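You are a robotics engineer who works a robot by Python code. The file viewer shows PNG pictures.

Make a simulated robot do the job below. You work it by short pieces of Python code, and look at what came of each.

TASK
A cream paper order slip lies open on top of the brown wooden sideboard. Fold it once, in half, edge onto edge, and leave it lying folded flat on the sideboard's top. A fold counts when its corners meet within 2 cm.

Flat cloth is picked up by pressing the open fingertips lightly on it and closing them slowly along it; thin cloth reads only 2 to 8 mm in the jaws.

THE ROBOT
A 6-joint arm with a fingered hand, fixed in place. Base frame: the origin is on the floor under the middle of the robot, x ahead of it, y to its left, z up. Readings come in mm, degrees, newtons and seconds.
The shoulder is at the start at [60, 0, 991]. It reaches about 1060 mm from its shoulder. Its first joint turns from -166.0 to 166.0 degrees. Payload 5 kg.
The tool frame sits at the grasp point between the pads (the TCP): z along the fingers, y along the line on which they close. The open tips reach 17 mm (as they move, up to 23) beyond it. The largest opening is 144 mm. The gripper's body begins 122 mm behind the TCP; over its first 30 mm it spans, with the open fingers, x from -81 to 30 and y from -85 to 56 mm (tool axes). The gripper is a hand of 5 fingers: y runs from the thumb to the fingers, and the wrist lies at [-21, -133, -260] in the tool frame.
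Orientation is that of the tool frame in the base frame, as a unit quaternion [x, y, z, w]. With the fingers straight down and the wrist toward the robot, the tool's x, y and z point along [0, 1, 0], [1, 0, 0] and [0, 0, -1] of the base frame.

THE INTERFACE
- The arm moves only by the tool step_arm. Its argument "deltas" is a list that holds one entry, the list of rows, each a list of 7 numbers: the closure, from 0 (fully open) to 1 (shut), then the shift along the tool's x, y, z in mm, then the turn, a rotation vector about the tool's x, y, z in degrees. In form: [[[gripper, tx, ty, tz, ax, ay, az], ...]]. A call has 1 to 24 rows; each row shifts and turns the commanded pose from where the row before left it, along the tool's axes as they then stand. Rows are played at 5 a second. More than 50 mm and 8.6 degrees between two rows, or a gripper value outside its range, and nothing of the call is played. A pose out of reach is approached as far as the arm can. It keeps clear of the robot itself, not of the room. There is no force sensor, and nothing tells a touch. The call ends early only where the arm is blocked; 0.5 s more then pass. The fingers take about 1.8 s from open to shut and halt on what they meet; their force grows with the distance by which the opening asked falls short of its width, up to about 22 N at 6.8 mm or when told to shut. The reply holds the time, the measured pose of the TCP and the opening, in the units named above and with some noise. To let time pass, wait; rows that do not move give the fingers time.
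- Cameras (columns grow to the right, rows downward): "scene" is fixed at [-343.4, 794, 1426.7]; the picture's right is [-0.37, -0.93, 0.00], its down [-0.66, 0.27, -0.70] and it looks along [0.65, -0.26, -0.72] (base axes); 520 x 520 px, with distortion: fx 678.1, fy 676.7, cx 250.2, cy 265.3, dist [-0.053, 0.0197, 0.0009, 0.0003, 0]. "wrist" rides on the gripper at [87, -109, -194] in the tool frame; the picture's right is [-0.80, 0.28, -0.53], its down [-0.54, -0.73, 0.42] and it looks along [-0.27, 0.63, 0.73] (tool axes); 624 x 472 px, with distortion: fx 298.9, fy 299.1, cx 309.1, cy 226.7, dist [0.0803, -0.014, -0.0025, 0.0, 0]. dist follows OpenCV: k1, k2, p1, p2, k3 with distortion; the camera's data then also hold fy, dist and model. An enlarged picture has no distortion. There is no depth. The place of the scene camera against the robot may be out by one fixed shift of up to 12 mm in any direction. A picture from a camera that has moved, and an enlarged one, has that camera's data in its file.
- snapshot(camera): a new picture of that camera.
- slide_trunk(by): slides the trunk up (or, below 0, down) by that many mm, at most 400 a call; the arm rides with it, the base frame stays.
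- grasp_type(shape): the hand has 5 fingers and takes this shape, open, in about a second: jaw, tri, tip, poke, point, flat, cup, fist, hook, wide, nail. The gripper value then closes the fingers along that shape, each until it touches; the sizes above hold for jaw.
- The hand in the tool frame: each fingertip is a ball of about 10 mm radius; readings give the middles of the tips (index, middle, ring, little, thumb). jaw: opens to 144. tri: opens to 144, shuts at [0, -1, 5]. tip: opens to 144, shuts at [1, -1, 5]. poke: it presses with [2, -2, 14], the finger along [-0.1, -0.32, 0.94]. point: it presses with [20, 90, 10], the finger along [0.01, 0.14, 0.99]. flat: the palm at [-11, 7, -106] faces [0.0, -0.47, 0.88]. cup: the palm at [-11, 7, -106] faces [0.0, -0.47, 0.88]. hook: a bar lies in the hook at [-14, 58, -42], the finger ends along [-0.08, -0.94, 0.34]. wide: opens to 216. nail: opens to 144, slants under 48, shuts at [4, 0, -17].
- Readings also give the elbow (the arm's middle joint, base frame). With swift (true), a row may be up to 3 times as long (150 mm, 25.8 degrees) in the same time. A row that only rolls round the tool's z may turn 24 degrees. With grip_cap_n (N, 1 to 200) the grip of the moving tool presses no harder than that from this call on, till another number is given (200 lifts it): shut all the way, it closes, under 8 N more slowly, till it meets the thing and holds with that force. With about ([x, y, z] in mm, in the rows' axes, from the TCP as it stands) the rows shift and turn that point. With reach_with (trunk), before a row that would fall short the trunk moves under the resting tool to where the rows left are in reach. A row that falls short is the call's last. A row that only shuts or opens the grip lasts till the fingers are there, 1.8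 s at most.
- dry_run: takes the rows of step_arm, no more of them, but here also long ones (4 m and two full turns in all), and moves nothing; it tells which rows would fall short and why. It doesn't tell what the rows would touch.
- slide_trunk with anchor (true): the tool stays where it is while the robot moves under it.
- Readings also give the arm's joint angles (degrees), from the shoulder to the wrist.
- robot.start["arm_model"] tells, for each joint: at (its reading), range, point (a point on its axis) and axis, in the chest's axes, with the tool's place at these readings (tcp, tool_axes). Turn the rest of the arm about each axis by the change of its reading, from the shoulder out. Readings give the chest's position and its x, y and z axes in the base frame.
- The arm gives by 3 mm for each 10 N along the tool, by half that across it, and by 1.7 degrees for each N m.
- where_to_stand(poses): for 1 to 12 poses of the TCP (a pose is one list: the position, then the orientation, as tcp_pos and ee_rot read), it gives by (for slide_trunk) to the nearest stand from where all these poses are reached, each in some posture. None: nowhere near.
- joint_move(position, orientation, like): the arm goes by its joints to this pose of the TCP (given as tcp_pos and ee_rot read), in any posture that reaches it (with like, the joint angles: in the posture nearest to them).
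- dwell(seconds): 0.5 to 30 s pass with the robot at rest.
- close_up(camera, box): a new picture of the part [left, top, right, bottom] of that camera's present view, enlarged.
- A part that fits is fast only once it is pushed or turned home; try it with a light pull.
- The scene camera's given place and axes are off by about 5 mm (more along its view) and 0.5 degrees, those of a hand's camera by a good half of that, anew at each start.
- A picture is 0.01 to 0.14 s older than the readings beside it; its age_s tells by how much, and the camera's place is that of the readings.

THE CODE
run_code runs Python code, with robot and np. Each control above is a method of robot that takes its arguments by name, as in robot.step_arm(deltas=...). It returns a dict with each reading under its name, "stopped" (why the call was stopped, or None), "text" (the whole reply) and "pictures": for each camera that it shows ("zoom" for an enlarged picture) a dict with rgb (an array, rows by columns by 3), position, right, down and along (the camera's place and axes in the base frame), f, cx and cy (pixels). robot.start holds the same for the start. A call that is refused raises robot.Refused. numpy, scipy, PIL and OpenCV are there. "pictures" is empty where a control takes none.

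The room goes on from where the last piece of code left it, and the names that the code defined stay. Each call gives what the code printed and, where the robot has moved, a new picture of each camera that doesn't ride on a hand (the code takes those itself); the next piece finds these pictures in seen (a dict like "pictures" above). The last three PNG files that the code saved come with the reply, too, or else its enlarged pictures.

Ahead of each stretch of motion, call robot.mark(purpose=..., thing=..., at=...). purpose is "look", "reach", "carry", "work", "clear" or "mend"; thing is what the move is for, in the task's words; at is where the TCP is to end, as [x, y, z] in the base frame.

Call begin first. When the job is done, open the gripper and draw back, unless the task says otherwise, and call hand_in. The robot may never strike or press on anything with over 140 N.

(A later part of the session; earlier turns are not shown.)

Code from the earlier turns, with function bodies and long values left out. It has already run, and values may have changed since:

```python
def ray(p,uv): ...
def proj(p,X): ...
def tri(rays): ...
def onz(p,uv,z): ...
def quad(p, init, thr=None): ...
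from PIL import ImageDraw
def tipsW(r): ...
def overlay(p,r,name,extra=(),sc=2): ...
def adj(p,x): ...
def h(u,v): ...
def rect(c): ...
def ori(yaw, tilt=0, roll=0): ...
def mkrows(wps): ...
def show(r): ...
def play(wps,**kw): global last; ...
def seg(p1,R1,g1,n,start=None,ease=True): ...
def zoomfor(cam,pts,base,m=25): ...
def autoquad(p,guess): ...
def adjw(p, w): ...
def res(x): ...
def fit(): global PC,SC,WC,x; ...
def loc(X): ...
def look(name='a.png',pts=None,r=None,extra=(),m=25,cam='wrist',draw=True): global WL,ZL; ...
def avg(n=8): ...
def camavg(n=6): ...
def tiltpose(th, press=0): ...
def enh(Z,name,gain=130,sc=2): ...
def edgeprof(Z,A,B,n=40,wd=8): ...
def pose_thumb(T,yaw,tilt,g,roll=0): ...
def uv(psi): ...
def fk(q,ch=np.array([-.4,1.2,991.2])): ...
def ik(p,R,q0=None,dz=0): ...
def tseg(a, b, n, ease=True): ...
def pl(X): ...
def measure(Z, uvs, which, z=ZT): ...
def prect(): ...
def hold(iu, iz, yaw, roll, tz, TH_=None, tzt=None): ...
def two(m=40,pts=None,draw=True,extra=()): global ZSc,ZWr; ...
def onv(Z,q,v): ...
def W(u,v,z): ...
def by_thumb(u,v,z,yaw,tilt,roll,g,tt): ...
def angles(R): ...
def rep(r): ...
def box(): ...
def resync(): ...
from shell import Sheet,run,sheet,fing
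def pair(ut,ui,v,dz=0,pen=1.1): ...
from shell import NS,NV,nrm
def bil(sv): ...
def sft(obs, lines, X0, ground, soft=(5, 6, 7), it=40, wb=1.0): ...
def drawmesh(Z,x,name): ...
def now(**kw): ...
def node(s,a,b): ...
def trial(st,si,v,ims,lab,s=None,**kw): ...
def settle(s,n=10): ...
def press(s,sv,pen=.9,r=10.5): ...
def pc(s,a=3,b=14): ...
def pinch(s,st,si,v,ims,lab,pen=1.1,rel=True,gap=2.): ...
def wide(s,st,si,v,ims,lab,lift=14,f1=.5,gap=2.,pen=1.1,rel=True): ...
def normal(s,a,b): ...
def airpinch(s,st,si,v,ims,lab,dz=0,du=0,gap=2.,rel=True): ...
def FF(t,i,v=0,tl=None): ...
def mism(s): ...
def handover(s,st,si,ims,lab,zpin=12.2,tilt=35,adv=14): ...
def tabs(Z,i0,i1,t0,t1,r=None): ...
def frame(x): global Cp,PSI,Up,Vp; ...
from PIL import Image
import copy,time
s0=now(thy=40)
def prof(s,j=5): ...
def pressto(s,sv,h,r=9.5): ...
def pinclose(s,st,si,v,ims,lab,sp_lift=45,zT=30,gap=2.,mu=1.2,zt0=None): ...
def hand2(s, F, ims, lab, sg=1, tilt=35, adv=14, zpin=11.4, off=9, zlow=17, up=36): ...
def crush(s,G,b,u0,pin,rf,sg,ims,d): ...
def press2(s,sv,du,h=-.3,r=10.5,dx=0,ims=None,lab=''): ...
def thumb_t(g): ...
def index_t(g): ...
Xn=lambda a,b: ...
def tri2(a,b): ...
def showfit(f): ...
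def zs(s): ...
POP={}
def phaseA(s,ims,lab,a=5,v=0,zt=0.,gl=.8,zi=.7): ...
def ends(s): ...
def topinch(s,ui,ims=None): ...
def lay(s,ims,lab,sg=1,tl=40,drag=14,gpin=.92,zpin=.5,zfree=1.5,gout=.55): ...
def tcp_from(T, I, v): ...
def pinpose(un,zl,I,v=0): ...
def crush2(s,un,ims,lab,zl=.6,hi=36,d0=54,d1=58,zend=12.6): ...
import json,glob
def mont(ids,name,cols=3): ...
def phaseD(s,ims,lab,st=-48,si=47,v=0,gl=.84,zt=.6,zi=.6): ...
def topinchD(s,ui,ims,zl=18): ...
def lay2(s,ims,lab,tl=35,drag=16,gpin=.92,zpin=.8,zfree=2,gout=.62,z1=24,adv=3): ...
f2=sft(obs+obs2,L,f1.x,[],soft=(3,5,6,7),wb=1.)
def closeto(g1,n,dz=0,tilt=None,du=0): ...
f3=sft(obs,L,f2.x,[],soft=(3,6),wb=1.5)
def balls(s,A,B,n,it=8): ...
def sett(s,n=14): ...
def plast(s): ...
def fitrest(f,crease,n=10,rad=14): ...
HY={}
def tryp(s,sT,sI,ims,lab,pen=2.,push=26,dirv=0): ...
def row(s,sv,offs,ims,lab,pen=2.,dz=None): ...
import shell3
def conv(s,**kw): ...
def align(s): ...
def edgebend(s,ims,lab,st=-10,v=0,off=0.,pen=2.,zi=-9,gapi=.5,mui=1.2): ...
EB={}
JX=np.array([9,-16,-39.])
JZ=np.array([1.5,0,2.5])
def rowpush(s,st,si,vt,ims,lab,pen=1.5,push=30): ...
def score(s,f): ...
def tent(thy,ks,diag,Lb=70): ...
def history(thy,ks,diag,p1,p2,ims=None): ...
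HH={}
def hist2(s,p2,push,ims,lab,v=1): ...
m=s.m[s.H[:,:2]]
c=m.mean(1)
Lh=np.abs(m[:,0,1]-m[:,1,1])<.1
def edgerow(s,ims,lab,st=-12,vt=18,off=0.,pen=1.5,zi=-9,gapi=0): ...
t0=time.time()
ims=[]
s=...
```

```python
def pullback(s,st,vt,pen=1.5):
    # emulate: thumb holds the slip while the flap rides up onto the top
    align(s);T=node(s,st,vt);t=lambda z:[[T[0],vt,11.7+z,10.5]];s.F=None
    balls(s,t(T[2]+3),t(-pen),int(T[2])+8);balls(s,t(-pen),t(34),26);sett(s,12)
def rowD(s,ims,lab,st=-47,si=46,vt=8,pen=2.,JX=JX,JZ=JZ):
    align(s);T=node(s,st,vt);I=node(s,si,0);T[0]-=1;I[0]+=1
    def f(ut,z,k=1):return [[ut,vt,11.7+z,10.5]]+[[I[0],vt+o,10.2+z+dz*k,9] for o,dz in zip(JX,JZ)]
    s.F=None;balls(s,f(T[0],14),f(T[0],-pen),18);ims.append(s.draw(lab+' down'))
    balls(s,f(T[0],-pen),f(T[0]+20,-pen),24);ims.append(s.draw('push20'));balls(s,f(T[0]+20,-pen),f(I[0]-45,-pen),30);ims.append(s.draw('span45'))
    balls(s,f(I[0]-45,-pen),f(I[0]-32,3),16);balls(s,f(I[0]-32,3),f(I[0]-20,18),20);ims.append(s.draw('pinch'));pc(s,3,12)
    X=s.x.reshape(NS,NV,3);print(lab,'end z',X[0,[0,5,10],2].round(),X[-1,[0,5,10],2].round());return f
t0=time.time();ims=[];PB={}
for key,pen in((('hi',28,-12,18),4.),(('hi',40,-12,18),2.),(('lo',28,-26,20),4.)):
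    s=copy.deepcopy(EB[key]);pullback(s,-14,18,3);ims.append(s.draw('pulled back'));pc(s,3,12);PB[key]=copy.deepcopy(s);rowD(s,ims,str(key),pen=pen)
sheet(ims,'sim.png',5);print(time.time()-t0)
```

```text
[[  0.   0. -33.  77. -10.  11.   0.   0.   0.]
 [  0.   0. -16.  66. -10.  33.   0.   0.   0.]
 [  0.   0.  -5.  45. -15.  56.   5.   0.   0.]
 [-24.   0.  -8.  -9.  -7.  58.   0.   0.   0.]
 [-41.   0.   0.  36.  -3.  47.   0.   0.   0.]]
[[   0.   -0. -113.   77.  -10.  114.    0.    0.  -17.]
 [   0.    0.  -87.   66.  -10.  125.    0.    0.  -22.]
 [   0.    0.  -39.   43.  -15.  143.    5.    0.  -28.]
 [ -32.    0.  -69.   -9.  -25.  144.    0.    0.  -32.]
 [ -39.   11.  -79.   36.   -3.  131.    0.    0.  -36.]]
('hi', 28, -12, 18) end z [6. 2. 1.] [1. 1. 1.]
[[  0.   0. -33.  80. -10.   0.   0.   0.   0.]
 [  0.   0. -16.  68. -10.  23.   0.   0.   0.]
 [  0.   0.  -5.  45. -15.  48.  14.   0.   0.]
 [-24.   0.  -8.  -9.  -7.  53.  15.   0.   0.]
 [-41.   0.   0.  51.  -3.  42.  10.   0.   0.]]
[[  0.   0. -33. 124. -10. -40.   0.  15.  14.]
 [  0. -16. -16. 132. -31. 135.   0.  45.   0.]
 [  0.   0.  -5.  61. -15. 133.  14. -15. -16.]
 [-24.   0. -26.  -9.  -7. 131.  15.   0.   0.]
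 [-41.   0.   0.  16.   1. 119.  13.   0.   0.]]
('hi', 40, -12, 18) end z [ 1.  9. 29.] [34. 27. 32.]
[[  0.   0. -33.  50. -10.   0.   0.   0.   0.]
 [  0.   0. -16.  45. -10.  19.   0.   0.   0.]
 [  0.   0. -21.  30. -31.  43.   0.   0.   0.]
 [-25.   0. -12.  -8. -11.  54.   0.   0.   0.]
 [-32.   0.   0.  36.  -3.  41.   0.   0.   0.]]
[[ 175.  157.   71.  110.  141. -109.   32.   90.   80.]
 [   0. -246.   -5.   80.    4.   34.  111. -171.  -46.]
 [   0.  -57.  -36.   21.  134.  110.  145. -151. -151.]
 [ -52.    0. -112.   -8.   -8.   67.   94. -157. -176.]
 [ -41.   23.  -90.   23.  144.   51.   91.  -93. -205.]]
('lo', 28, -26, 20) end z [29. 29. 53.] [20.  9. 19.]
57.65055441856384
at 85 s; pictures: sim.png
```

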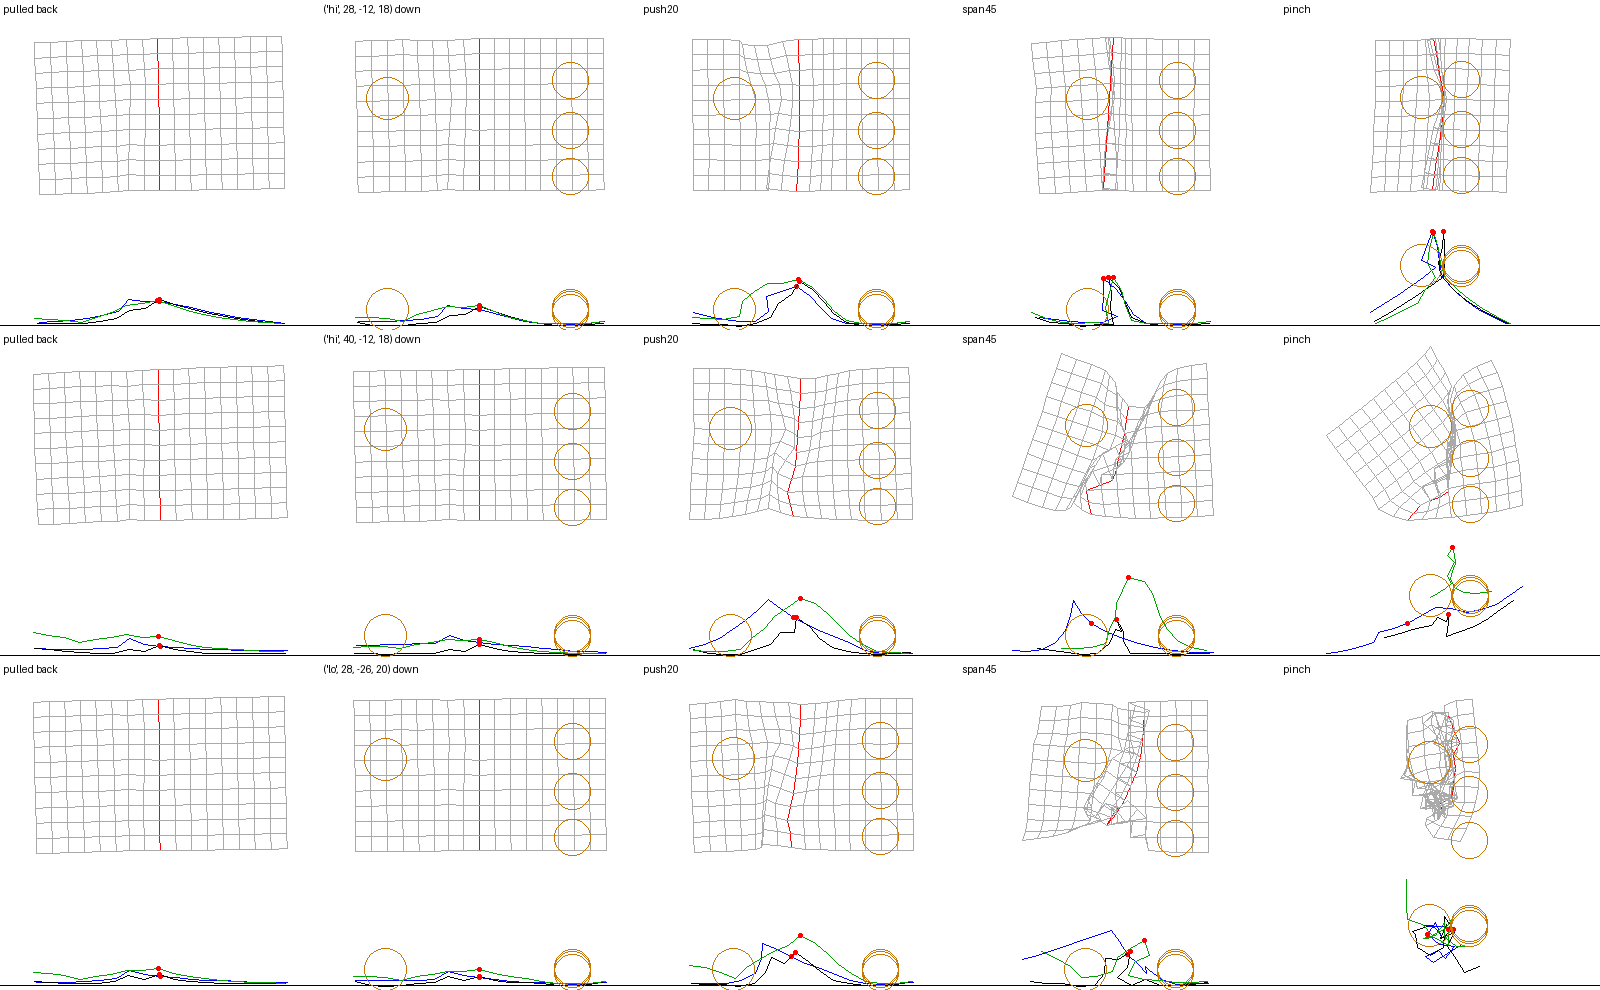

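```python
def chain1(s,ims,lab,st=-46,vt=16,off=0.,pen=2.,pull=3):
    align(s);T=node(s,st,vt);t=lambda z,d=0:[T[0]+d,vt,11.7+z,10.5]
    balls(s,[t(14)],[t(-pen)],16);s.ue=node(s,0,0)[0]+off;ue=s.ue
    I=lambda u,z,a,d=0:[t(-pen,d)]+[[ue+u+dz*np.sin(a),vt+o,z+dz*np.cos(a),9] for o,dz in zip(JX,JZ)];s.F=None
    balls(s,I(30,36,0),I(28,4,.2),26);balls(s,I(28,4,.2),I(22,-8,.3),14);ims.append(s.draw(lab));balls(s,I(22,-8,.3),I(9.6,-6,.3),16)
    balls(s,I(9.6,-6,.3),I(9.6,-6-pull,.3),8);ims.append(s.draw('pressed'));pc(s,3,12)
    balls(s,I(9.6,-6-pull,.3),I(30,-6,.3),14);balls(s,I(30,-6,.3),I(70,14,.1),20);s.F=None
    balls(s,[t(-pen)],[t(-pen,-30)],26);ims.append(s.draw('pull'));balls(s,[t(-pen,-30)],[t(-pen,-75)],30,it=6);ims.append(s.draw('back'));s.ue=1e4;pc(s,3,12);zs(s);return t(-pen,-75)
t0=time.time();ims=[];CH={}
for hy,thy,st in(('hi',28,-46),('hi',40,-46),('e',28,-46),('lo',28,-34)):
    s=conv(HY[hy],thy=thy,ks=60);T=chain1(s,ims,'%s %d st%d'%(hy,thy,st),st);CH[hy,thy,st]=(s,T)
sheet(ims,'sim.png',4);print(time.time()-t0)
```

```text
[[  0.   0. -33.  73. -10.   8.   0.   0.   0.]
 [  0.   0. -16.  68. -10.  38.   0.   0.   0.]
 [  0.   0.  -5.  45. -15.  48.   0.   0.   0.]
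 [-24.   0.  -8.  -9.  -7.  73.   0.   0.   0.]
 [-41.   0.   0.  38.  -3.  42.   0.   0.   0.]]
[[  0.   0. -33.  61. -10.   8.   0.   0.   0.]
 [  0.   0. -16.  56. -10.  38.   0.   0.   0.]
 [  0.   0.  -5.  45. -15.  47.   0.   0.   0.]
 [-24.   0.  -8.  -9.  -7.  51.   0.   0.   0.]
 [-36.   0.   0.  37.  -3.  42.   0.   0.   0.]]
[[ 4.  4.  4.  5.  6.  8. 13. 11. 10.  9.  7.  5.  3.  2.  2.  1.  1.]
 [ 2.  3.  3.  4.  5.  6. 11. 10. 11.  8.  6.  4.  3.  2.  1.  1.  0.]
 [ 1.  1.  1.  2.  3.  4.  8.  8. 10.  8.  5.  4.  3.  2.  1.  1.  1.]
 [-0.  0.  1.  1.  3.  5.  7.  8. 10.  7.  5.  3.  2.  1.  1.  1.  1.]
 [ 1.  2.  2.  1.  4.  6.  8.  8.  9.  6.  4.  3.  2.  1.  1.  1.  1.]]
[[  0.   0. -33.  80. -10.   0.   0.   0.   0.]
 [  0.   0. -16.  68. -10.  22.   0.   0.   0.]
 [  0.   0.  -5.  45. -15.  34.   0.   0.   0.]
 [-24.   0.  -8.  -9.  -7.  61.   0.   0.   0.]
 [-41.   0.   0.  52.  -3.  26.   0.   0.   0.]]
[[  0.   0. -33.  78. -10.   0.   0.   0.   0.]
 [  0.   0. -16.  68. -10.  22.   0.   0.   0.]
 [  0.   0.  -5.  45. -15.  34.   0.   0.   0.]
 [-24.   0.  -8.  -9.  -7.  61.   0.   0.   0.]
 [-41.   0.   0.  51.  -3.  26.   0.   0.   0.]]
[[ 1.  1.  1.  1.  1.  1.  5.  2.  1.  1.  1.  1.  1.  1.  1.  1.  1.]
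 [ 1.  1.  1.  1.  1.  1.  4.  1.  1.  1.  1.  1.  1.  1.  1.  1.  1.]
 [ 1.  1.  1.  1.  1.  1.  3.  1.  2.  1.  1.  1.  1.  1.  1.  1.  1.]
 [-0.  0.  1.  1.  2.  2.  2.  2.  2.  1.  1.  1.  1.  1.  1.  1.  1.]
 [ 1.  1.  1.  1.  1.  1.  2.  2.  2.  1.  1.  1.  1.  1.  1.  1.  1.]]
[[  0.  -2. -33.  86. -10.  12.   0.   0.   0.]
 [  0.   0. -16.  83. -11.  37.   0.   0.   0.]
 [  0.   0.  -7.  77.  -9.  54.   0.   0.   0.]
 [-10.   0.  -1.  41.  -3.  49.   0.   0.   0.]
 [-25.   0.  -5.  29.  -0.  50.   0.   0.   0.]]
[[  0.  -2. -33.  75. -10.  12.   0.   0.   0.]
 [  0.   0. -16.  68. -11.  37.   0.   0.   0.]
 [  0.   0.  -7.  59.  -9.  50.   0.   0.   0.]
 [-10.   0.  -1.  41.  -3.  49.   0.   0.   0.]
 [-25.   0.  -5.  29.  -0.  48.   0.   0.   0.]]
[[ 1.  1.  1.  1.  1.  1.  5.  3.  3.  1.  1.  1.  1.  1.  1.  1.  1.]
 [ 0.  1.  1.  1.  1.  1.  5.  2.  3.  1.  1.  1.  1.  1.  1.  1.  1.]
 [ 0.  1.  1.  1.  1.  1.  3.  2.  3.  1.  1.  1.  1.  1.  1.  1.  1.]
 [-1. -0.  1.  1.  1.  1.  1.  1.  3.  1.  1.  1.  1.  1.  1.  1.  1.]
 [ 1.  1.  1.  1.  0.  1.  1.  1.  3.  1.  1.  1.  1.  1.  1.  1.  1.]]
[[  0.   0. -33.  50. -10.   9.   0.   0.   0.]
 [  0.   0. -16.  45. -10.  27.   0.   0.   0.]
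 [  0.   0. -21.  30. -31.  48.   0.   0.   0.]
 [-25.   0. -12.  -8. -11.  72.   0.   0.   0.]
 [-42.   0.   0.  40.  -3.  43.   0.   0.   0.]]
[[  0.   0. -33.  50. -10.   9.   0.   0.   0.]
 [  0.   0. -16.  45. -10.  27.   0.   0.   0.]
 [  0.   0. -21.  30. -31.  40.   0.   0.   0.]
 [-25.   0. -12.  -8. -11.  40.   0.   0.   0.]
 [-39.   0.   0.  37.  -3.  34.   0.   0.   0.]]
[[ 1.  1.  1.  2.  2.  3.  8.  6.  5.  4.  3.  2.  1.  1.  1.  1.  1.]
 [ 1.  1.  1.  1.  2.  2.  7.  5.  6.  4.  3.  2.  1.  1.  1.  1.  1.]
 [ 1.  1.  1.  1.  1.  2.  5.  5.  7.  5.  3.  2.  1.  1.  1.  1.  1.]
 [ 1.  1. -0.  0.  2.  4.  5.  5.  8.  6.  4.  3.  2.  1.  1.  1.  1.]
 [ 2.  1.  1.  1.  4.  5.  7.  7.  8.  6.  4.  3.  2.  1.  1.  1.  1.]]
71.92616605758667
at 85 s; pictures: sim.png
```

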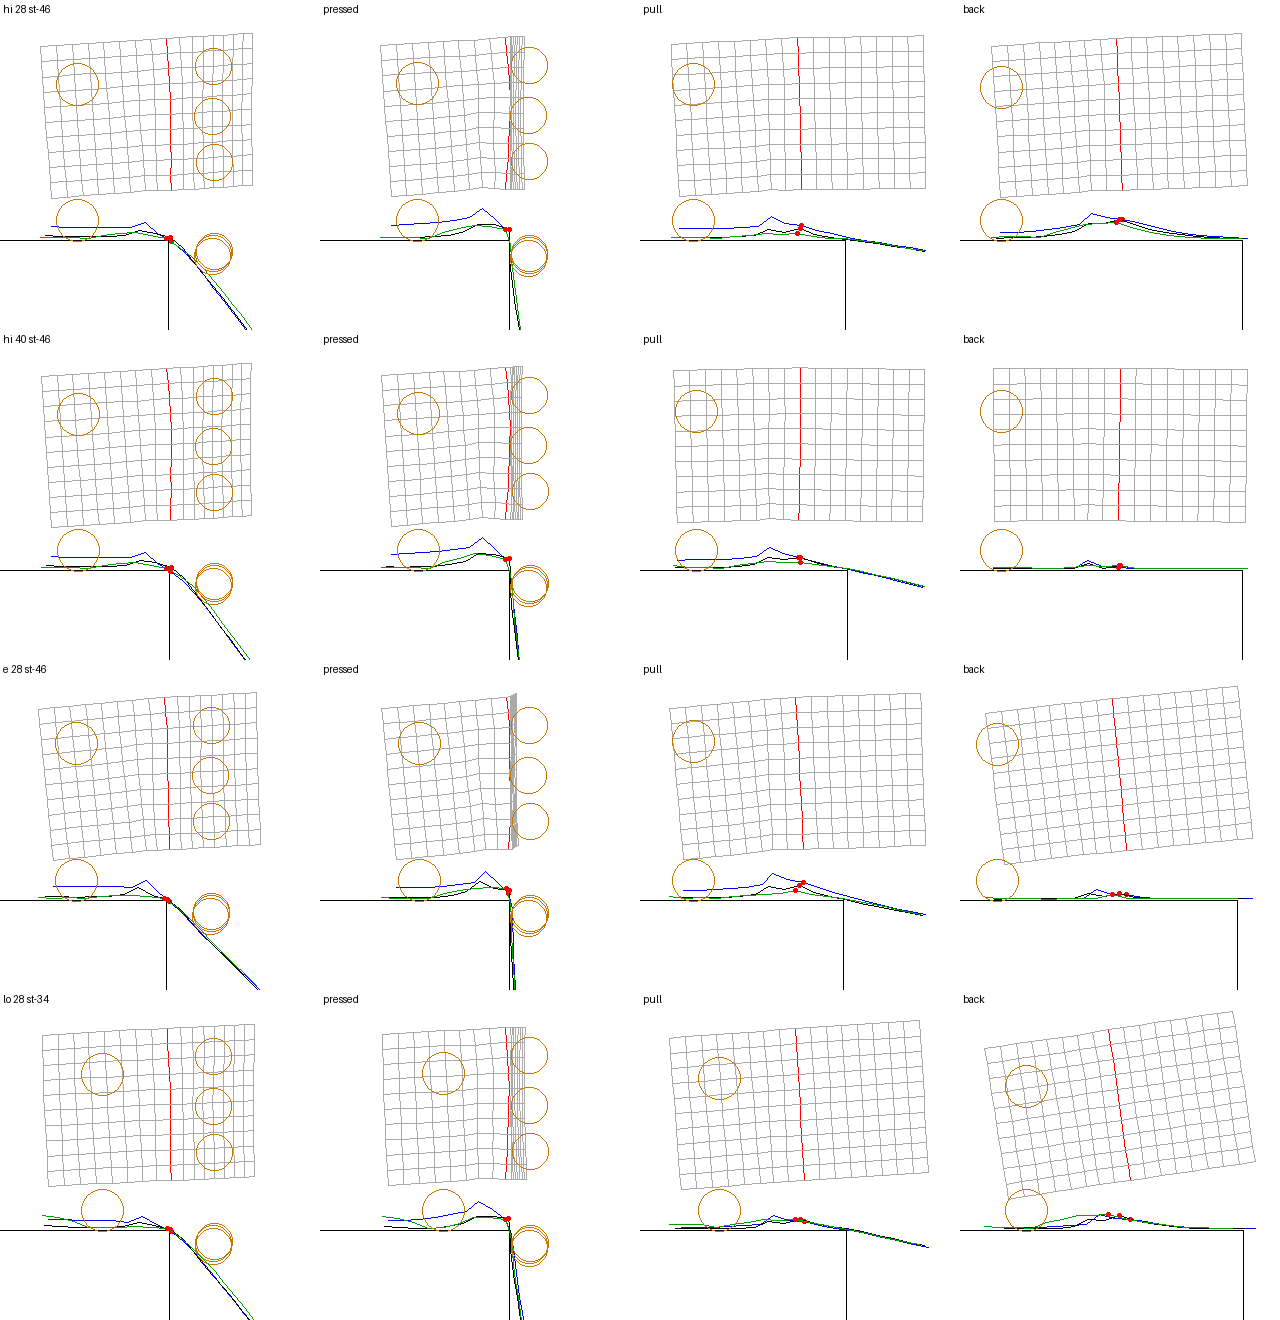

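```python
def rowD2(s,ims,lab,st=-48,si=47,vt=14,pen=1.5,sl=60):
    s.F=None;sett(s,8);align(s);T=node(s,st,vt);I=node(s,si,0);T[0]-=.5;I[0]+=.5
    def f(ut,z,k=1):return [[ut,vt,11.7+z,10.5]]+[[I[0],vt+o,10.2+z+dz*k,9] for o,dz in zip(JX,JZ)]
    balls(s,f(T[0],10),f(T[0],-pen),14)
    balls(s,f(T[0],-pen),f(T[0]+14,-pen),18);ims.append(s.draw(lab+' push14'));balls(s,f(T[0]+14,-pen),f(I[0]-sl,-pen),24);ims.append(s.draw('span%d'%sl))
    balls(s,f(I[0]-sl,-pen),f(I[0]-40,6),24);ims.append(s.draw('span40'));balls(s,f(I[0]-40,6),f(I[0]-21,18),24);ims.append(s.draw('pinch'));pc(s,1,15)
    X=s.x.reshape(NS,NV,3);print(lab,'end z',X[0,[0,5,10],2].round(),X[-1,[0,5,10],2].round());return f
t0=time.time();ims=[];RD={}
for key in CH:
    s=copy.deepcopy(CH[key][0]);f=rowD2(s,ims,str(key));RD[key]=(s,f)
sheet(ims,'sim.png',4);print(time.time()-t0)
```

```text
[[  0.   0.   0.   0. -33.  61. -10.  80.  32.   0.   0.   0.   0.   0.]
 [  0.   0.  -0.   0. -16.  56. -10.  99.  29.   0.   0.   0.  -0.   0.]
 [  0.   0.  -2.   0.  -5.  45. -15. 120.  29.   0.   0.   0.  -5.   0.]
 [  0.   0. -27.   0.  -8.  -9.  -7. 143.  39.   0.   0.   0.  -2.   0.]
 [  0.   0. -36. -17.   0.  37.  -3. 125.  48.   0.   0.   0.   0.   0.]]
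('hi', 28, -46) end z [1. 1. 1.] [1. 1. 1.]
[[  0.   0.   0.   0. -33.  78. -10.   0.   0.   0.   0.   0.   0.   0.]
 [  0.   0.   0. -28. -16. 111. -13.  54.   0.   0.   0.   0.   0.   0.]
 [  0.   0.   0.  -4.  -5.  75. -15.  83.   0.   0.   0.   0.   0.   0.]
 [  0.   0. -24.   0.  -8.  -9.  -7. 134.   0.   0.   0.   0.   0.   0.]
 [  0.   0. -41.   0.   0.  41.  -3. 123.   0.   0.   0.   0.   0.   0.]]
('hi', 40, -46) end z [10.  1.  2.] [16.  5.  8.]
[[  0.   0.  -3.  -2. -33.  75. -10.  97.  17.   0.   0.   0.   0.   0.]
 [  0.   0. -15.   0. -16.  68. -11. 112.  22.   0.   0.   0.   0.   0.]
 [  0.   0. -16.  -2.  -7.  59.  -9. 129.  35.   0.   0.   0.  -1.   0.]
 [  0.   0. -11. -12.  -1.  29.  -3. 143.  48.   0.   0.   0.   0.   0.]
 [  0.   0. -25. -26.  -5.  29.  -0. 126.  62.   0.   0.   0.   0.   0.]]
('e', 28, -46) end z [1. 1. 1.] [1. 1. 1.]
[[  0.   0.   0.   0. -33.  50. -10.  82.  33.   0.   0.   0.   0.   0.]
 [  0.   0.   0.   0. -16.  45. -10. 101.  32.   0.   0.   0.  -0.   0.]
 [  0.   0.  -2.   0. -21.  30. -31. 125.  37.   0.   0.   0.  -5.   0.]
 [  0.   0. -26.   0. -12.  -8. -11. 143.  45.   0.   0.   0.  -2.   0.]
 [  0.   0. -39. -20.   0.  37.  -3. 128.  52.   0.   0.   0.   0.   0.]]
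('lo', 28, -34) end z [1. 1. 1.] [1. 1. 1.]
49.28540301322937
at 85 s; pictures: sim.png
```

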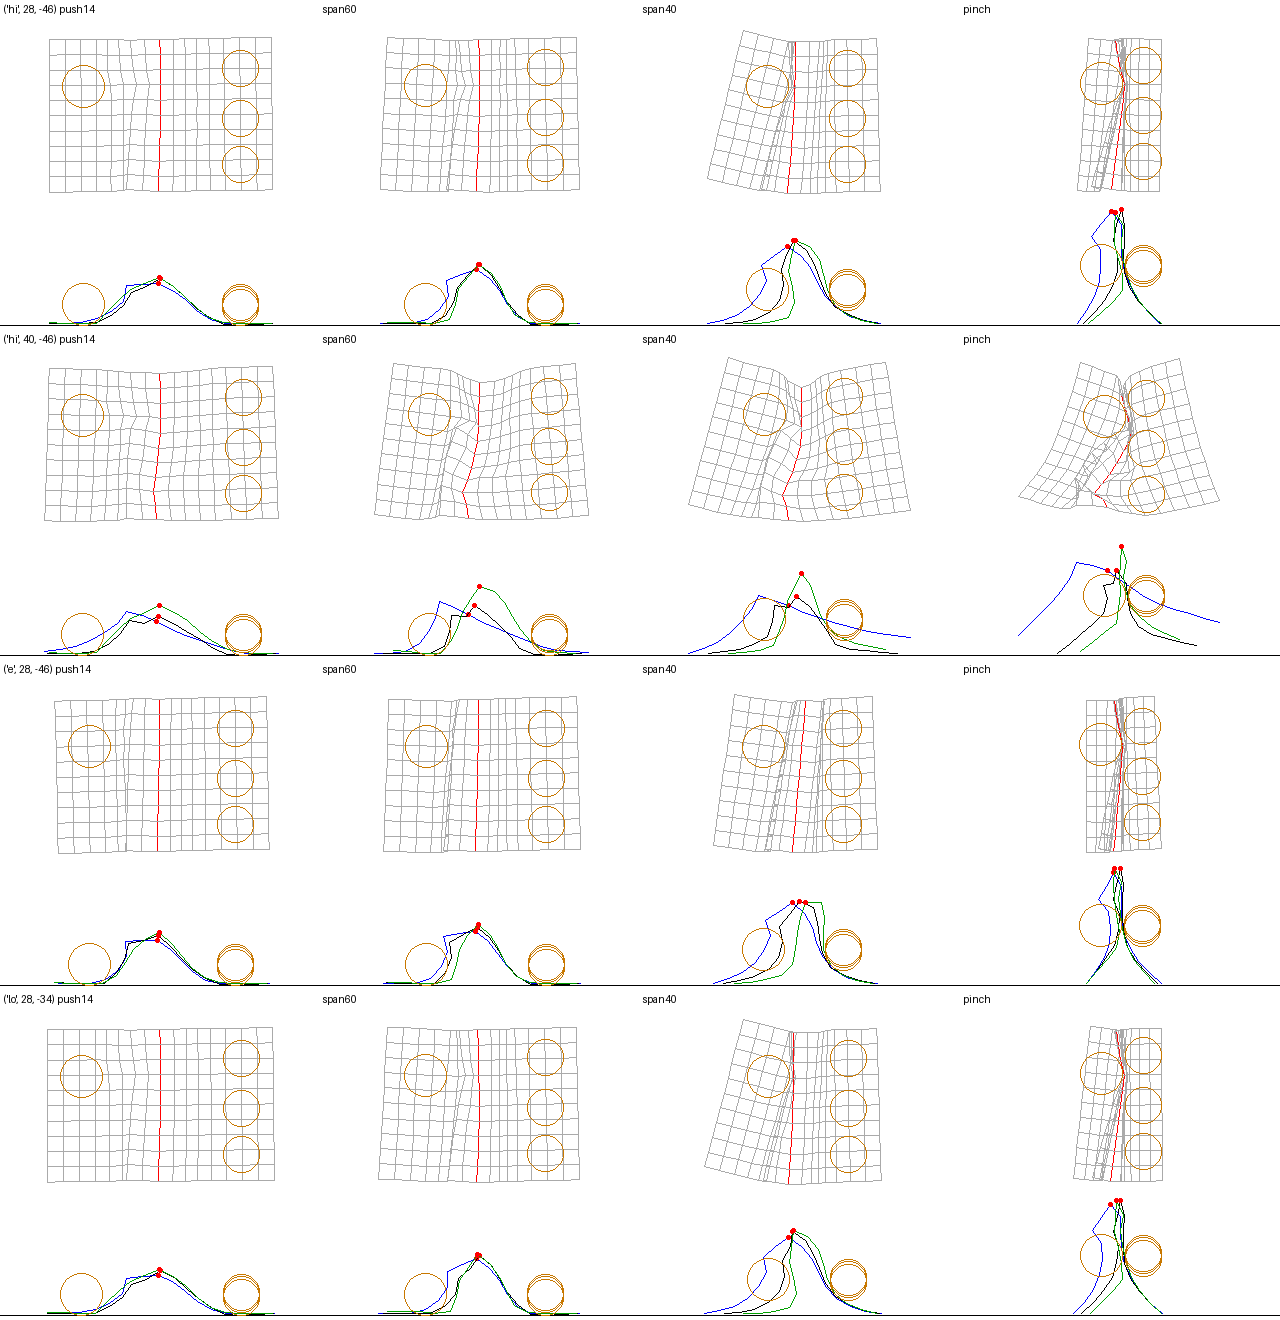

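```python
def edgepinch(s,ims,lab,st=-46,vt=13,off=0.,pen=2.,d=36,pull=6,penr=1.2,JZ=JZ):
    align(s);T=node(s,st,vt);T0=T[0]
    balls(s,[[T0,vt,26,10.5]],[[T0,vt,11.7-pen,10.5]],16);s.ue=node(s,0,0)[0]+off;ue=s.ue;R0_=10.2-penr
    def I(u,z,ut=T0-ue,zt=11.7-pen,a=.8):return [[ue+ut,vt,zt,10.5]]+[[ue+u+dz*np.sin(a)*.7,vt+o,z+dz*np.cos(a),9] for o,dz in zip(JX,JZ)]
    s.F=None;balls(s,I(34,36),I(34,0),26);balls(s,I(34,0),I(26,-18),16);balls(s,I(26,-18),I(R0_,-d+pull),22);ims.append(s.draw(lab))
    balls(s,I(R0_,-d+pull),I(R0_,-d),10);ims.append(s.draw('pulled'));pc(s,3,12)
    prev=I(R0_,-d);L_=ue-T0
    for hh in(12,24,33):
        nx=I(R0_,-d+hh,-np.sqrt(max(L_**2-(hh*1.1)**2,100)));balls(s,prev,nx,14);prev=nx
        if hh==24:ims.append(s.draw('fed 24'))
    nx=I(10.5,10,-18,16);balls(s,prev,nx,18);prev=nx;ims.append(s.draw('over'))
    nx=I(10.,32,-11.,32);balls(s,prev,nx,24);ims.append(s.draw('pinch'));pc(s,1,15)
    X=s.x.reshape(NS,NV,3);print(lab,'end z',X[0,[0,5,10],2].round(),X[-1,[0,5,10],2].round());return nx
t0=time.time();ims=[];EP={}
for hy,thy in(('hi',40),('e',40),('lo',28)):
    s=conv(HY[hy],thy=thy,ks=60);F=edgepinch(s,ims,'%s %d'%(hy,thy));EP[hy,thy]=(s,F)
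sheet(ims,'sim.png',5);print(time.time()-t0)
```

```text
[[  0.   0. -33.  80.  -0.   3.   0.   0.   0.]
 [  0.   0. -16.  68.   4.  11.   0.   0.   0.]
 [  0.   0.  -5.  45.  -1.  28.   0.   0.   0.]
 [-24.   0.  -8.  -9.  -6.  42.   0.   0.   0.]
 [-41.   0.   0.  45.  -3.  32.   0.   0.   0.]]
[[  0.   0.   0.   0. -33.  80.  -0.  68.   0.   0.   0.   0.   0.   0.]
 [  0.   0.   0.   0. -16.  68.   6.  84.   0.   0.   0.   0.   0.   0.]
 [  0.   0.   0.   0.  -5.  45.  20. 104.   0.   0.   0.   0.   0.   0.]
 [  0.   0. -24.  -0.  -8.  -9.  15. 132.   0.   0.   0.   0.   0.   0.]
 [  0.   0. -41. -23.   0.  45.  -3. 122.   0.   0.   0.   0.   0.   0.]]
hi 40 end z [1. 1. 1.] [-5. -4. -3.]
[[  0.  -2. -33.  86.  -2.   2.   0.   0.   0.]
 [  0.   0. -16.  83.   2.  11.   0.   0.   0.]
 [  0.   0.  -7.  71.  -2.  25.   0.   0.   0.]
 [-10.   0.  -1.  41.   5.  24.   0.   0.   0.]
 [-25.   0.  -5.  38.  -0.  31.   0.   0.   0.]]
[[  0.   0.   0.  -2. -33.  86.  -2.  83.   0.   0.   0.   0.   0.   0.]
 [  0.   0.  -1.   0. -16.  83.   2.  98.   0.   0.   0.   0.   0.   0.]
 [  0.   0.   0.   0.  -7.  66.  -2. 115.   0.   0.   0.   0.   0.   0.]
 [  0.   0. -10.  -7.  -1.  39.   5. 131.   0.   0.   0.   0.   0.   0.]
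 [  0.   0. -25. -25.  -5.  38.  -0. 119.   0.   0.   0.   0.   0.   0.]]
e 40 end z [1. 1. 1.] [-5. -4. -3.]
[[  0.   0. -33.  50.  23.  18.   0.   0.   0.]
 [  0.   0. -16.  45.  20.  27.   0.   0.   0.]
 [  0.   0. -21.  30.  11.  43.   0.   0.   0.]
 [-25.   0. -12.  -8.   8.  56.   0.   0.   0.]
 [-37.   0.   0.  34.  -3.  46.   0.   0.   0.]]
[[  0.   0.   0.  -3. -33.  50.  23.  89.   0.   0.   0.   0.   0.   0.]
 [  0.   0.  -4.  -1. -16.  45.  26. 103.   0.   0.   0.   0.   0.   0.]
 [  0.   0.  -3.  -6. -21.  30.  33. 122.   0.   0.   0.   0.   0.   0.]
 [  0.   0. -27. -13. -12.  -8.  24. 143.   0.   0.   0.   0.   0.   0.]
 [  0.   0. -37. -42.   0.  34.  -3. 138.   0.   0.   0.   0.   0.   0.]]
lo 28 end z [1. 1. 2.] [-5. -4. -3.]
62.59700107574463
at 85 s; pictures: sim.png
```

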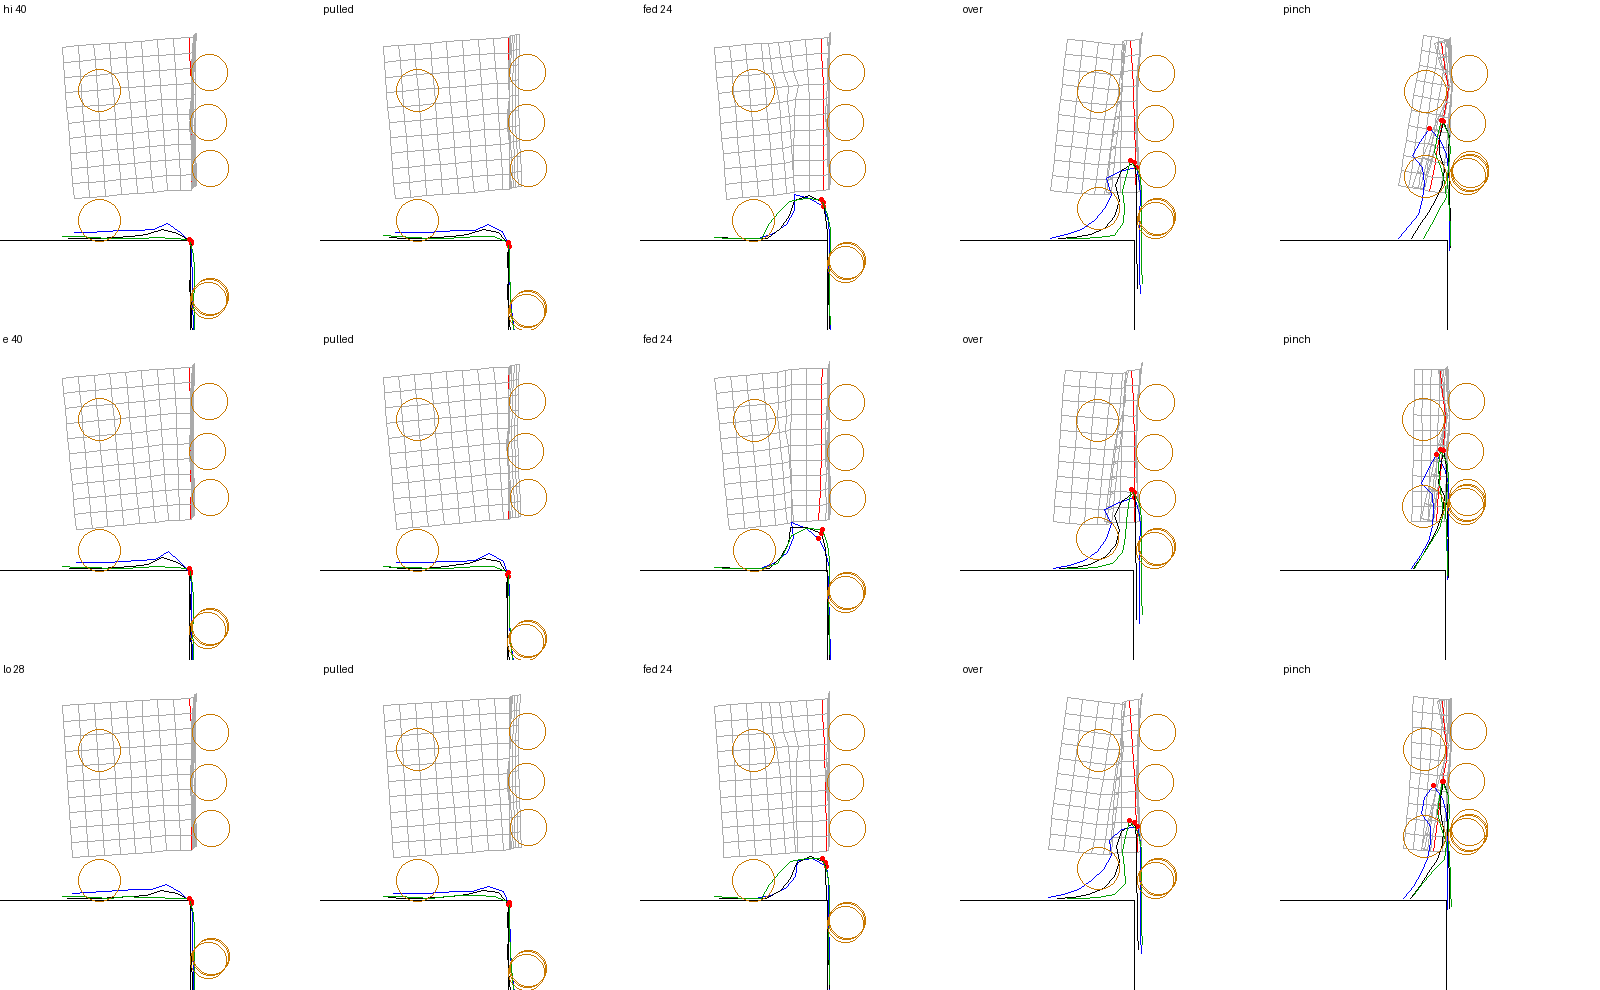

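```python
fs=sorted(glob.glob('pics/*_wrist.json'))
print([(f[5:8],np.round(json.load(open(f))['position']).astype(int).tolist()) for f in fs[:4]])
im=Image.open(fs[0].replace('.json','.png')).convert('RGB');a=(255*np.clip(np.array(im)/200,0,1)**.7).astype(np.uint8);Image.fromarray(a).resize((1248,944),Image.LANCZOS).save('a.png')
mont(['004','006','115'],'b.png')
print(robot.start['text'][:1500])
```

```text
[('000', [1, 614, 1213]), ('003', [1, 614, 1213]), ('011', [66, 809, 1087]), ('015', [69, 821, 1017])]
t: 0.0
tcp_pos: [112.5, 526.6, 1021.0]
ee_rot: [0.708, 0.706, 0.0, 0.001]
finger_gap: 143.7
shape: jaw
fingertips: [[9.3, 81.2, 5.2], [-16.2, 80.9, 6.5], [-38.8, 83.6, 0.0], [-61.3, 79.6, -26.6], [0.0, -83.0, 2.8]]
joint angles: [-99.1, 10.2, 0.0, 92.2, -68.8, 103.1, 72.5]
elbow: [40.4, 101.2, 1331.5]
trunk travel left (down, up): [-400.0, 190.0]
chest position: [0.2, 1.3, 992.2]
chest axes: [[1.0, 0.0004, 0.0005], [-0.0004, 1.0, -0.0018], [-0.0005, 0.0018, 1.0]]
at 85 s; pictures: a.png, b.png
```

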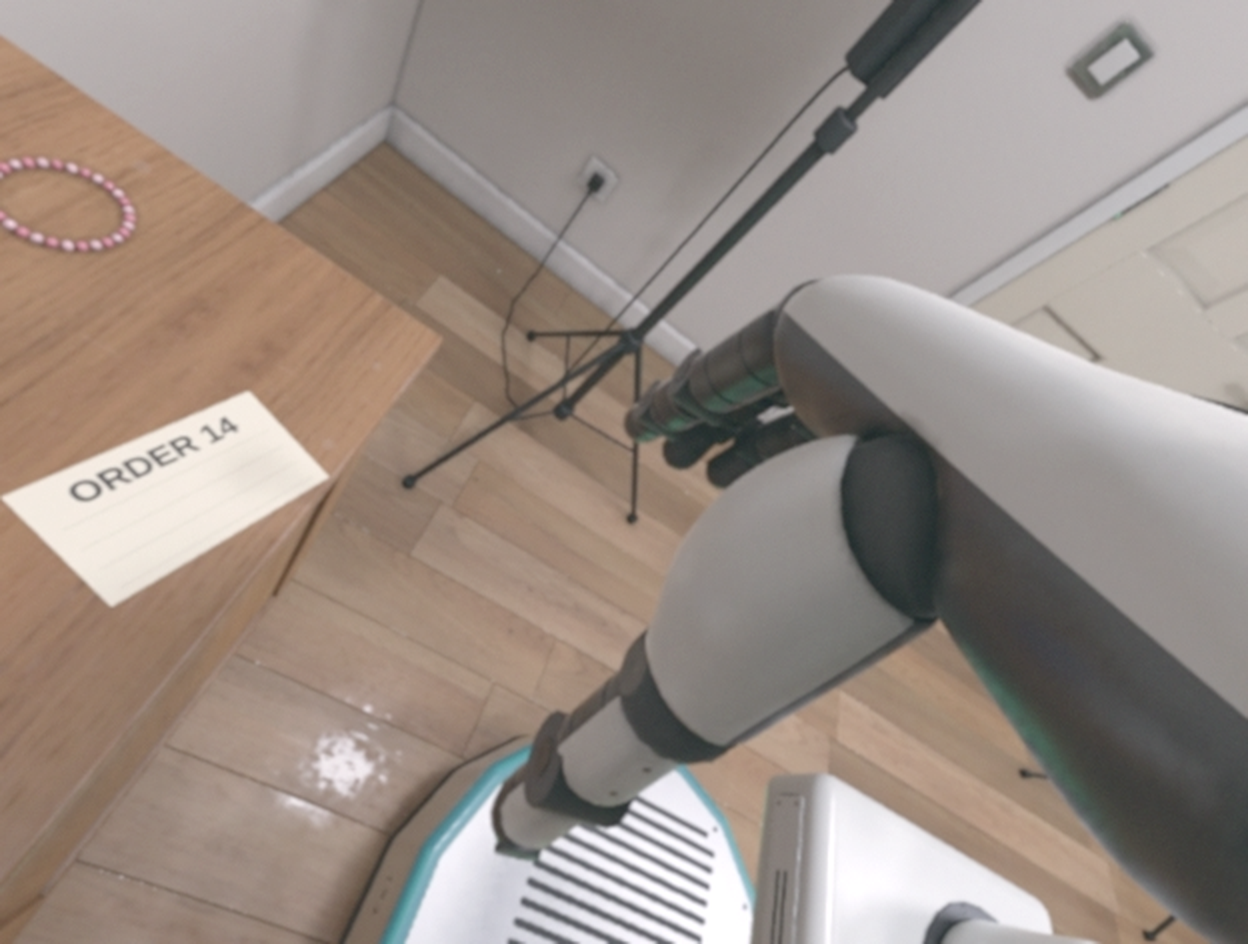

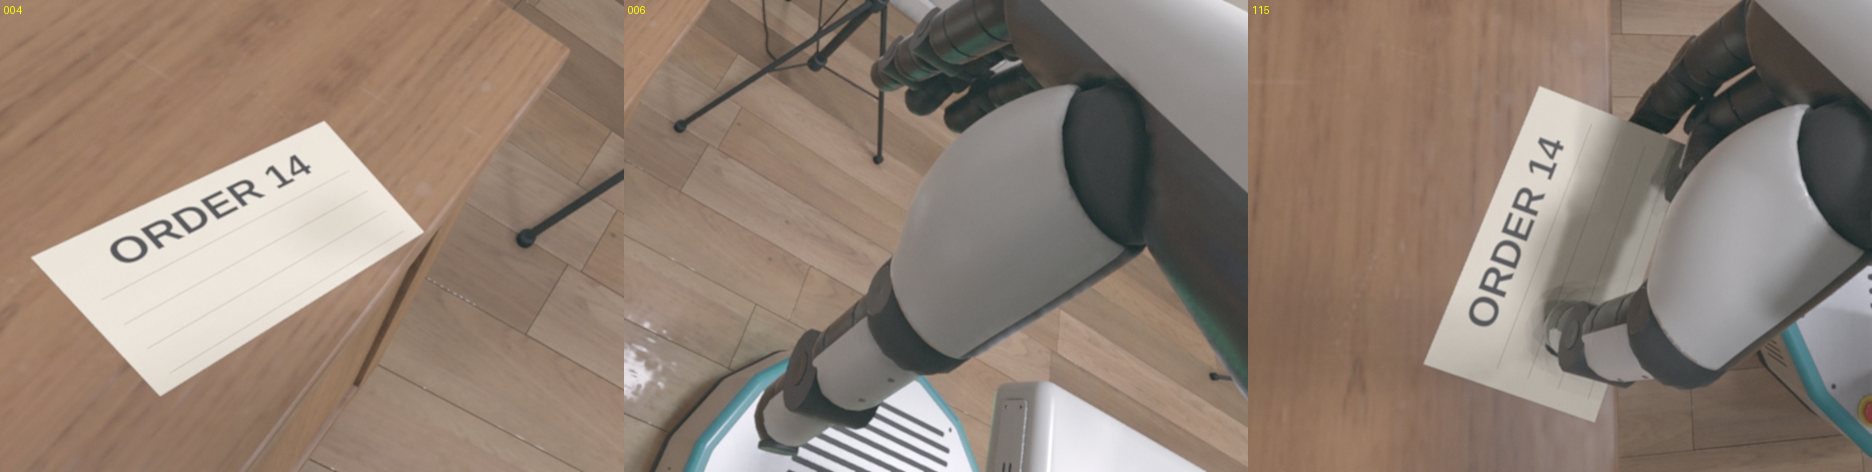

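```python
j=json.load(open('pics/004_zoom.json'));Z4={k:(np.array(v) if isinstance(v,list) else v) for k,v in j.items()};Z4['rgb']=np.array(Image.open('pics/004_zoom.png').convert('RGB'));Z4=adjw(Z4,WC)
im=Image.fromarray(Z4['rgb']).crop((220,20,620,472)).resize((1200,1356),Image.LANCZOS);a=np.array(im).astype(float);a=np.clip((a-60)*2.,0,255).astype(np.uint8);im=Image.fromarray(a);d=ImageDraw.Draw(im)
def pt(X):q=proj(Z4,np.array(X,float));return ((q[0]+.5-220)*3,(q[1]+.5-20)*3)
for x in(150,250,347):
    for z in(800,780,760):
        q=pt((x,647,z));d.ellipse([q[0]-2,q[1]-2,q[0]+2,q[1]+2],fill=(255,0,0))
im.save('a.png')
for q in[(356,384),(362,387),(363,392)]:print(onz(Z4,np.array(q,float),0),onz(Z4,np.array(q,float),100))
print(onz(Z4,np.array([569.,49]),800))
```

```text
[319.2 667.2   0. ] [293.  662.7 100. ]
[319.3 658.6   0. ] [293.  654.9 100. ]
[314.2 653.7   0. ] [288.4 650.4 100. ]
[348.2 647.8 800. ]
at 85 s; pictures: a.png
```

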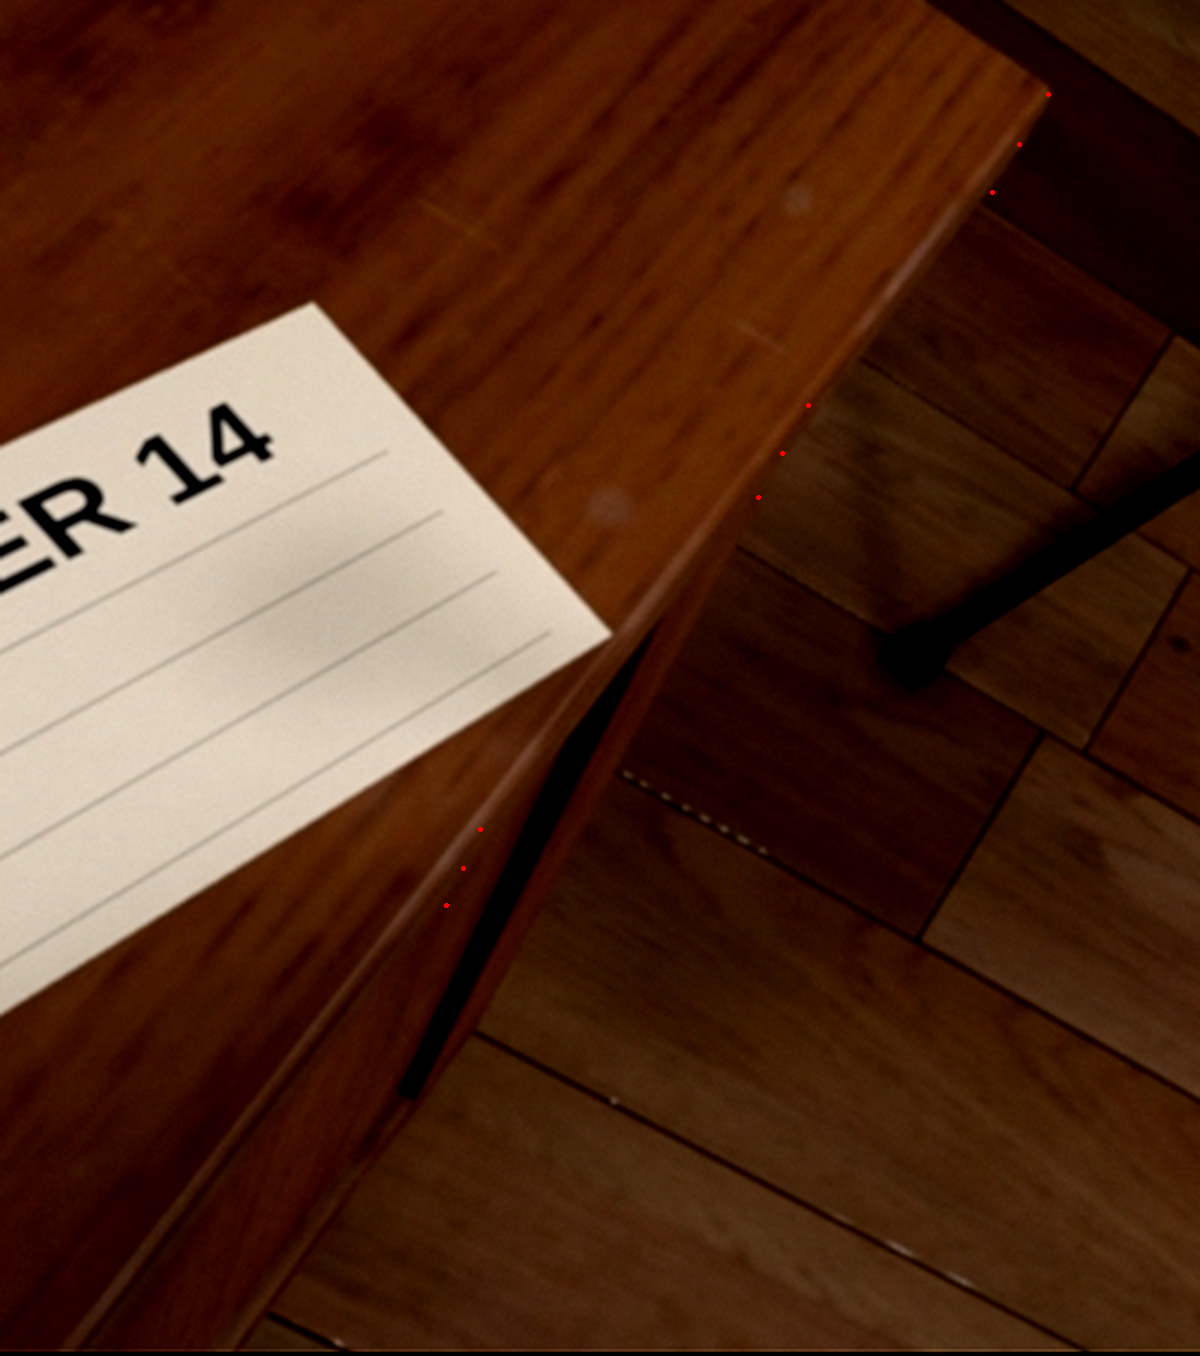

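```python
def edgepinch2(s,ims,lab,st=-46,vt=13,off=0.,pen=2.,d=33,clr=4,penr=1.2,JZ=JZ,pr=True):
    align(s);T=node(s,st,vt);T0=T[0]
    balls(s,[[T0,vt,26,10.5]],[[T0,vt,11.7-pen,10.5]],16);s.ue=node(s,0,0)[0]+off;ue=s.ue;R0_=10.2-penr
    def I(u,z,ut=T0-ue,zt=11.7-pen,a=.8):return [[ue+ut,vt,zt,10.5]]+[[ue+u+dz*np.sin(a)*.7,vt+o,z+dz*np.cos(a),9] for o,dz in zip(JX,JZ)]
    c=10.2+clr;s.F=None;balls(s,I(30,36),I(26,6),22);balls(s,I(26,6),I(c,-8),20);balls(s,I(c,-8),I(c,-d),18);balls(s,I(c,-d),I(R0_,-d),8);ims.append(s.draw(lab));print(lab);pc(s,5,11)
    prev=I(R0_,-d);L_=ue-T0
    for hh in(12,24,d-3):
        nx=I(R0_,-d+hh,-np.sqrt(max(L_**2-(hh*1.1)**2,100)));balls(s,prev,nx,12);prev=nx
        if hh==24:ims.append(s.draw('fed 24'))
    nx=I(10.5,10,-18,16);balls(s,prev,nx,18);prev=nx;ims.append(s.draw('over'))
    nx=I(10.,32,-11.,32);balls(s,prev,nx,22);ims.append(s.draw('pinch'));pc(s,3,13)
    X=s.x.reshape(NS,NV,3);print('end z',X[0,[0,5,10],2].round(),X[-1,[0,5,10],2].round());return nx
t0=time.time();ims=[]
for off,d in((0,33),(3,33),(-3,33),(3,28)):
    s=conv(HY['hi'],thy=40,ks=60);F=edgepinch2(s,ims,'off %d d %d'%(off,d),off=off,d=d);EP[off,d]=(s,F)
sheet(ims,'sim.png',4);print(time.time()-t0)
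```

```text
off 0 d 33
[[-33.  80. -10.  10.   0.   0.]
 [-16.  68. -10.  23.   0.   0.]
 [ -5.  45. -15.  32.   0.   0.]
 [ -8.  -9.  -7.  56.   0.   0.]
 [  0.  52.  -3.  20.   0.   0.]]
[[  0.   0. -33.  80. -10.  67.   0.   0.   0.   0.]
 [  0.   0. -16.  68. -10.  85.   7.   0.   0.   0.]
 [  0.   0.  -5.  45. -15. 106.  11.   0.   0.   0.]
 [-24.   0.  -8.  -9.  -7. 131.  32.   0.   0.   0.]
 [-41. -24.   0.  52.  -3.  95.  30.   0.   0.   0.]]
end z [2. 1. 1.] [-2. -3. -4.]
off 3 d 33
[[-33.  80. -10.  11.   0.   0.]
 [-16.  68. -10.  23.   0.   0.]
 [ -5.  45. -15.  32.   0.   0.]
 [ -8.  -9.  -7.  40.   0.   0.]
 [  0.  53.  -3.   0.   0.   0.]]
[[  0.   0. -33.  80. -10.  61.   0.   0.   0.   0.]
 [  0.   0. -16.  68. -10.  65.  30.   0.   0.   0.]
 [  0.   0.  -5.  45. -15.  85.  52.   0.   0.   0.]
 [-24.   0.  -8.  -9. -12.  80. 115.   0.   0.   0.]
 [-41. -21.   0.  53.  -3.  46.  91.   0.   0.   0.]]
end z [12.  3.  1.] [0. 3. 8.]
off -3 d 33
[[-33.  80. -10.   7.   0.   0.]
 [-16.  68. -10.   1.   0.   0.]
 [ -5.  45. -15.  25.   0.   0.]
 [ -8.  -9.  -7.  59.   0.   0.]
 [  0.  51.  -3.  22.   0.   0.]]
[[  0.   0. -33.  80. -10.  62.   0.   0.   0.   0.]
 [  0.   0. -16.  68. -10.  82.   5.   0.   0.   0.]
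 [  0. -10.  -5.  45. -15. 104.  11.   0.   0.   0.]
 [-24.  -1.  -8.  -9.  -7. 131.  35.   0.   0.   0.]
 [-41. -28.   0.  50.  -3.  92.  36.   0.   0.   0.]]
end z [1. 1. 1.] [-4. -4. -4.]
off 3 d 28
[[-33.  80. -10.  18.   0.   0.]
 [-16.  68. -10.  25.   0.   0.]
 [ -5.  45. -15.  34.   0.   0.]
 [ -8.  -9.  -7.  40.   0.   0.]
 [  0.  53.  -3.   0.   0.   0.]]
[[  0.   0. -33.  80. -10.  59.   0.   0.   0.   0.]
 [  0.   0. -16.  68. -10.  80.   0.   0.   0.   0.]
 [  0.   0.  -5.  45. -15. 106.   0.   0.   0.   0.]
 [-24.   0.  -8.  -9.  -7. 131.  12.   0.   0.   0.]
 [-41.   0.   0.  53.  -3.  97.  12.   0.   0.   0.]]
end z [1. 1. 1.] [-2. -3. -4.]
76.3575496673584
at 85 s; pictures: sim.png
```

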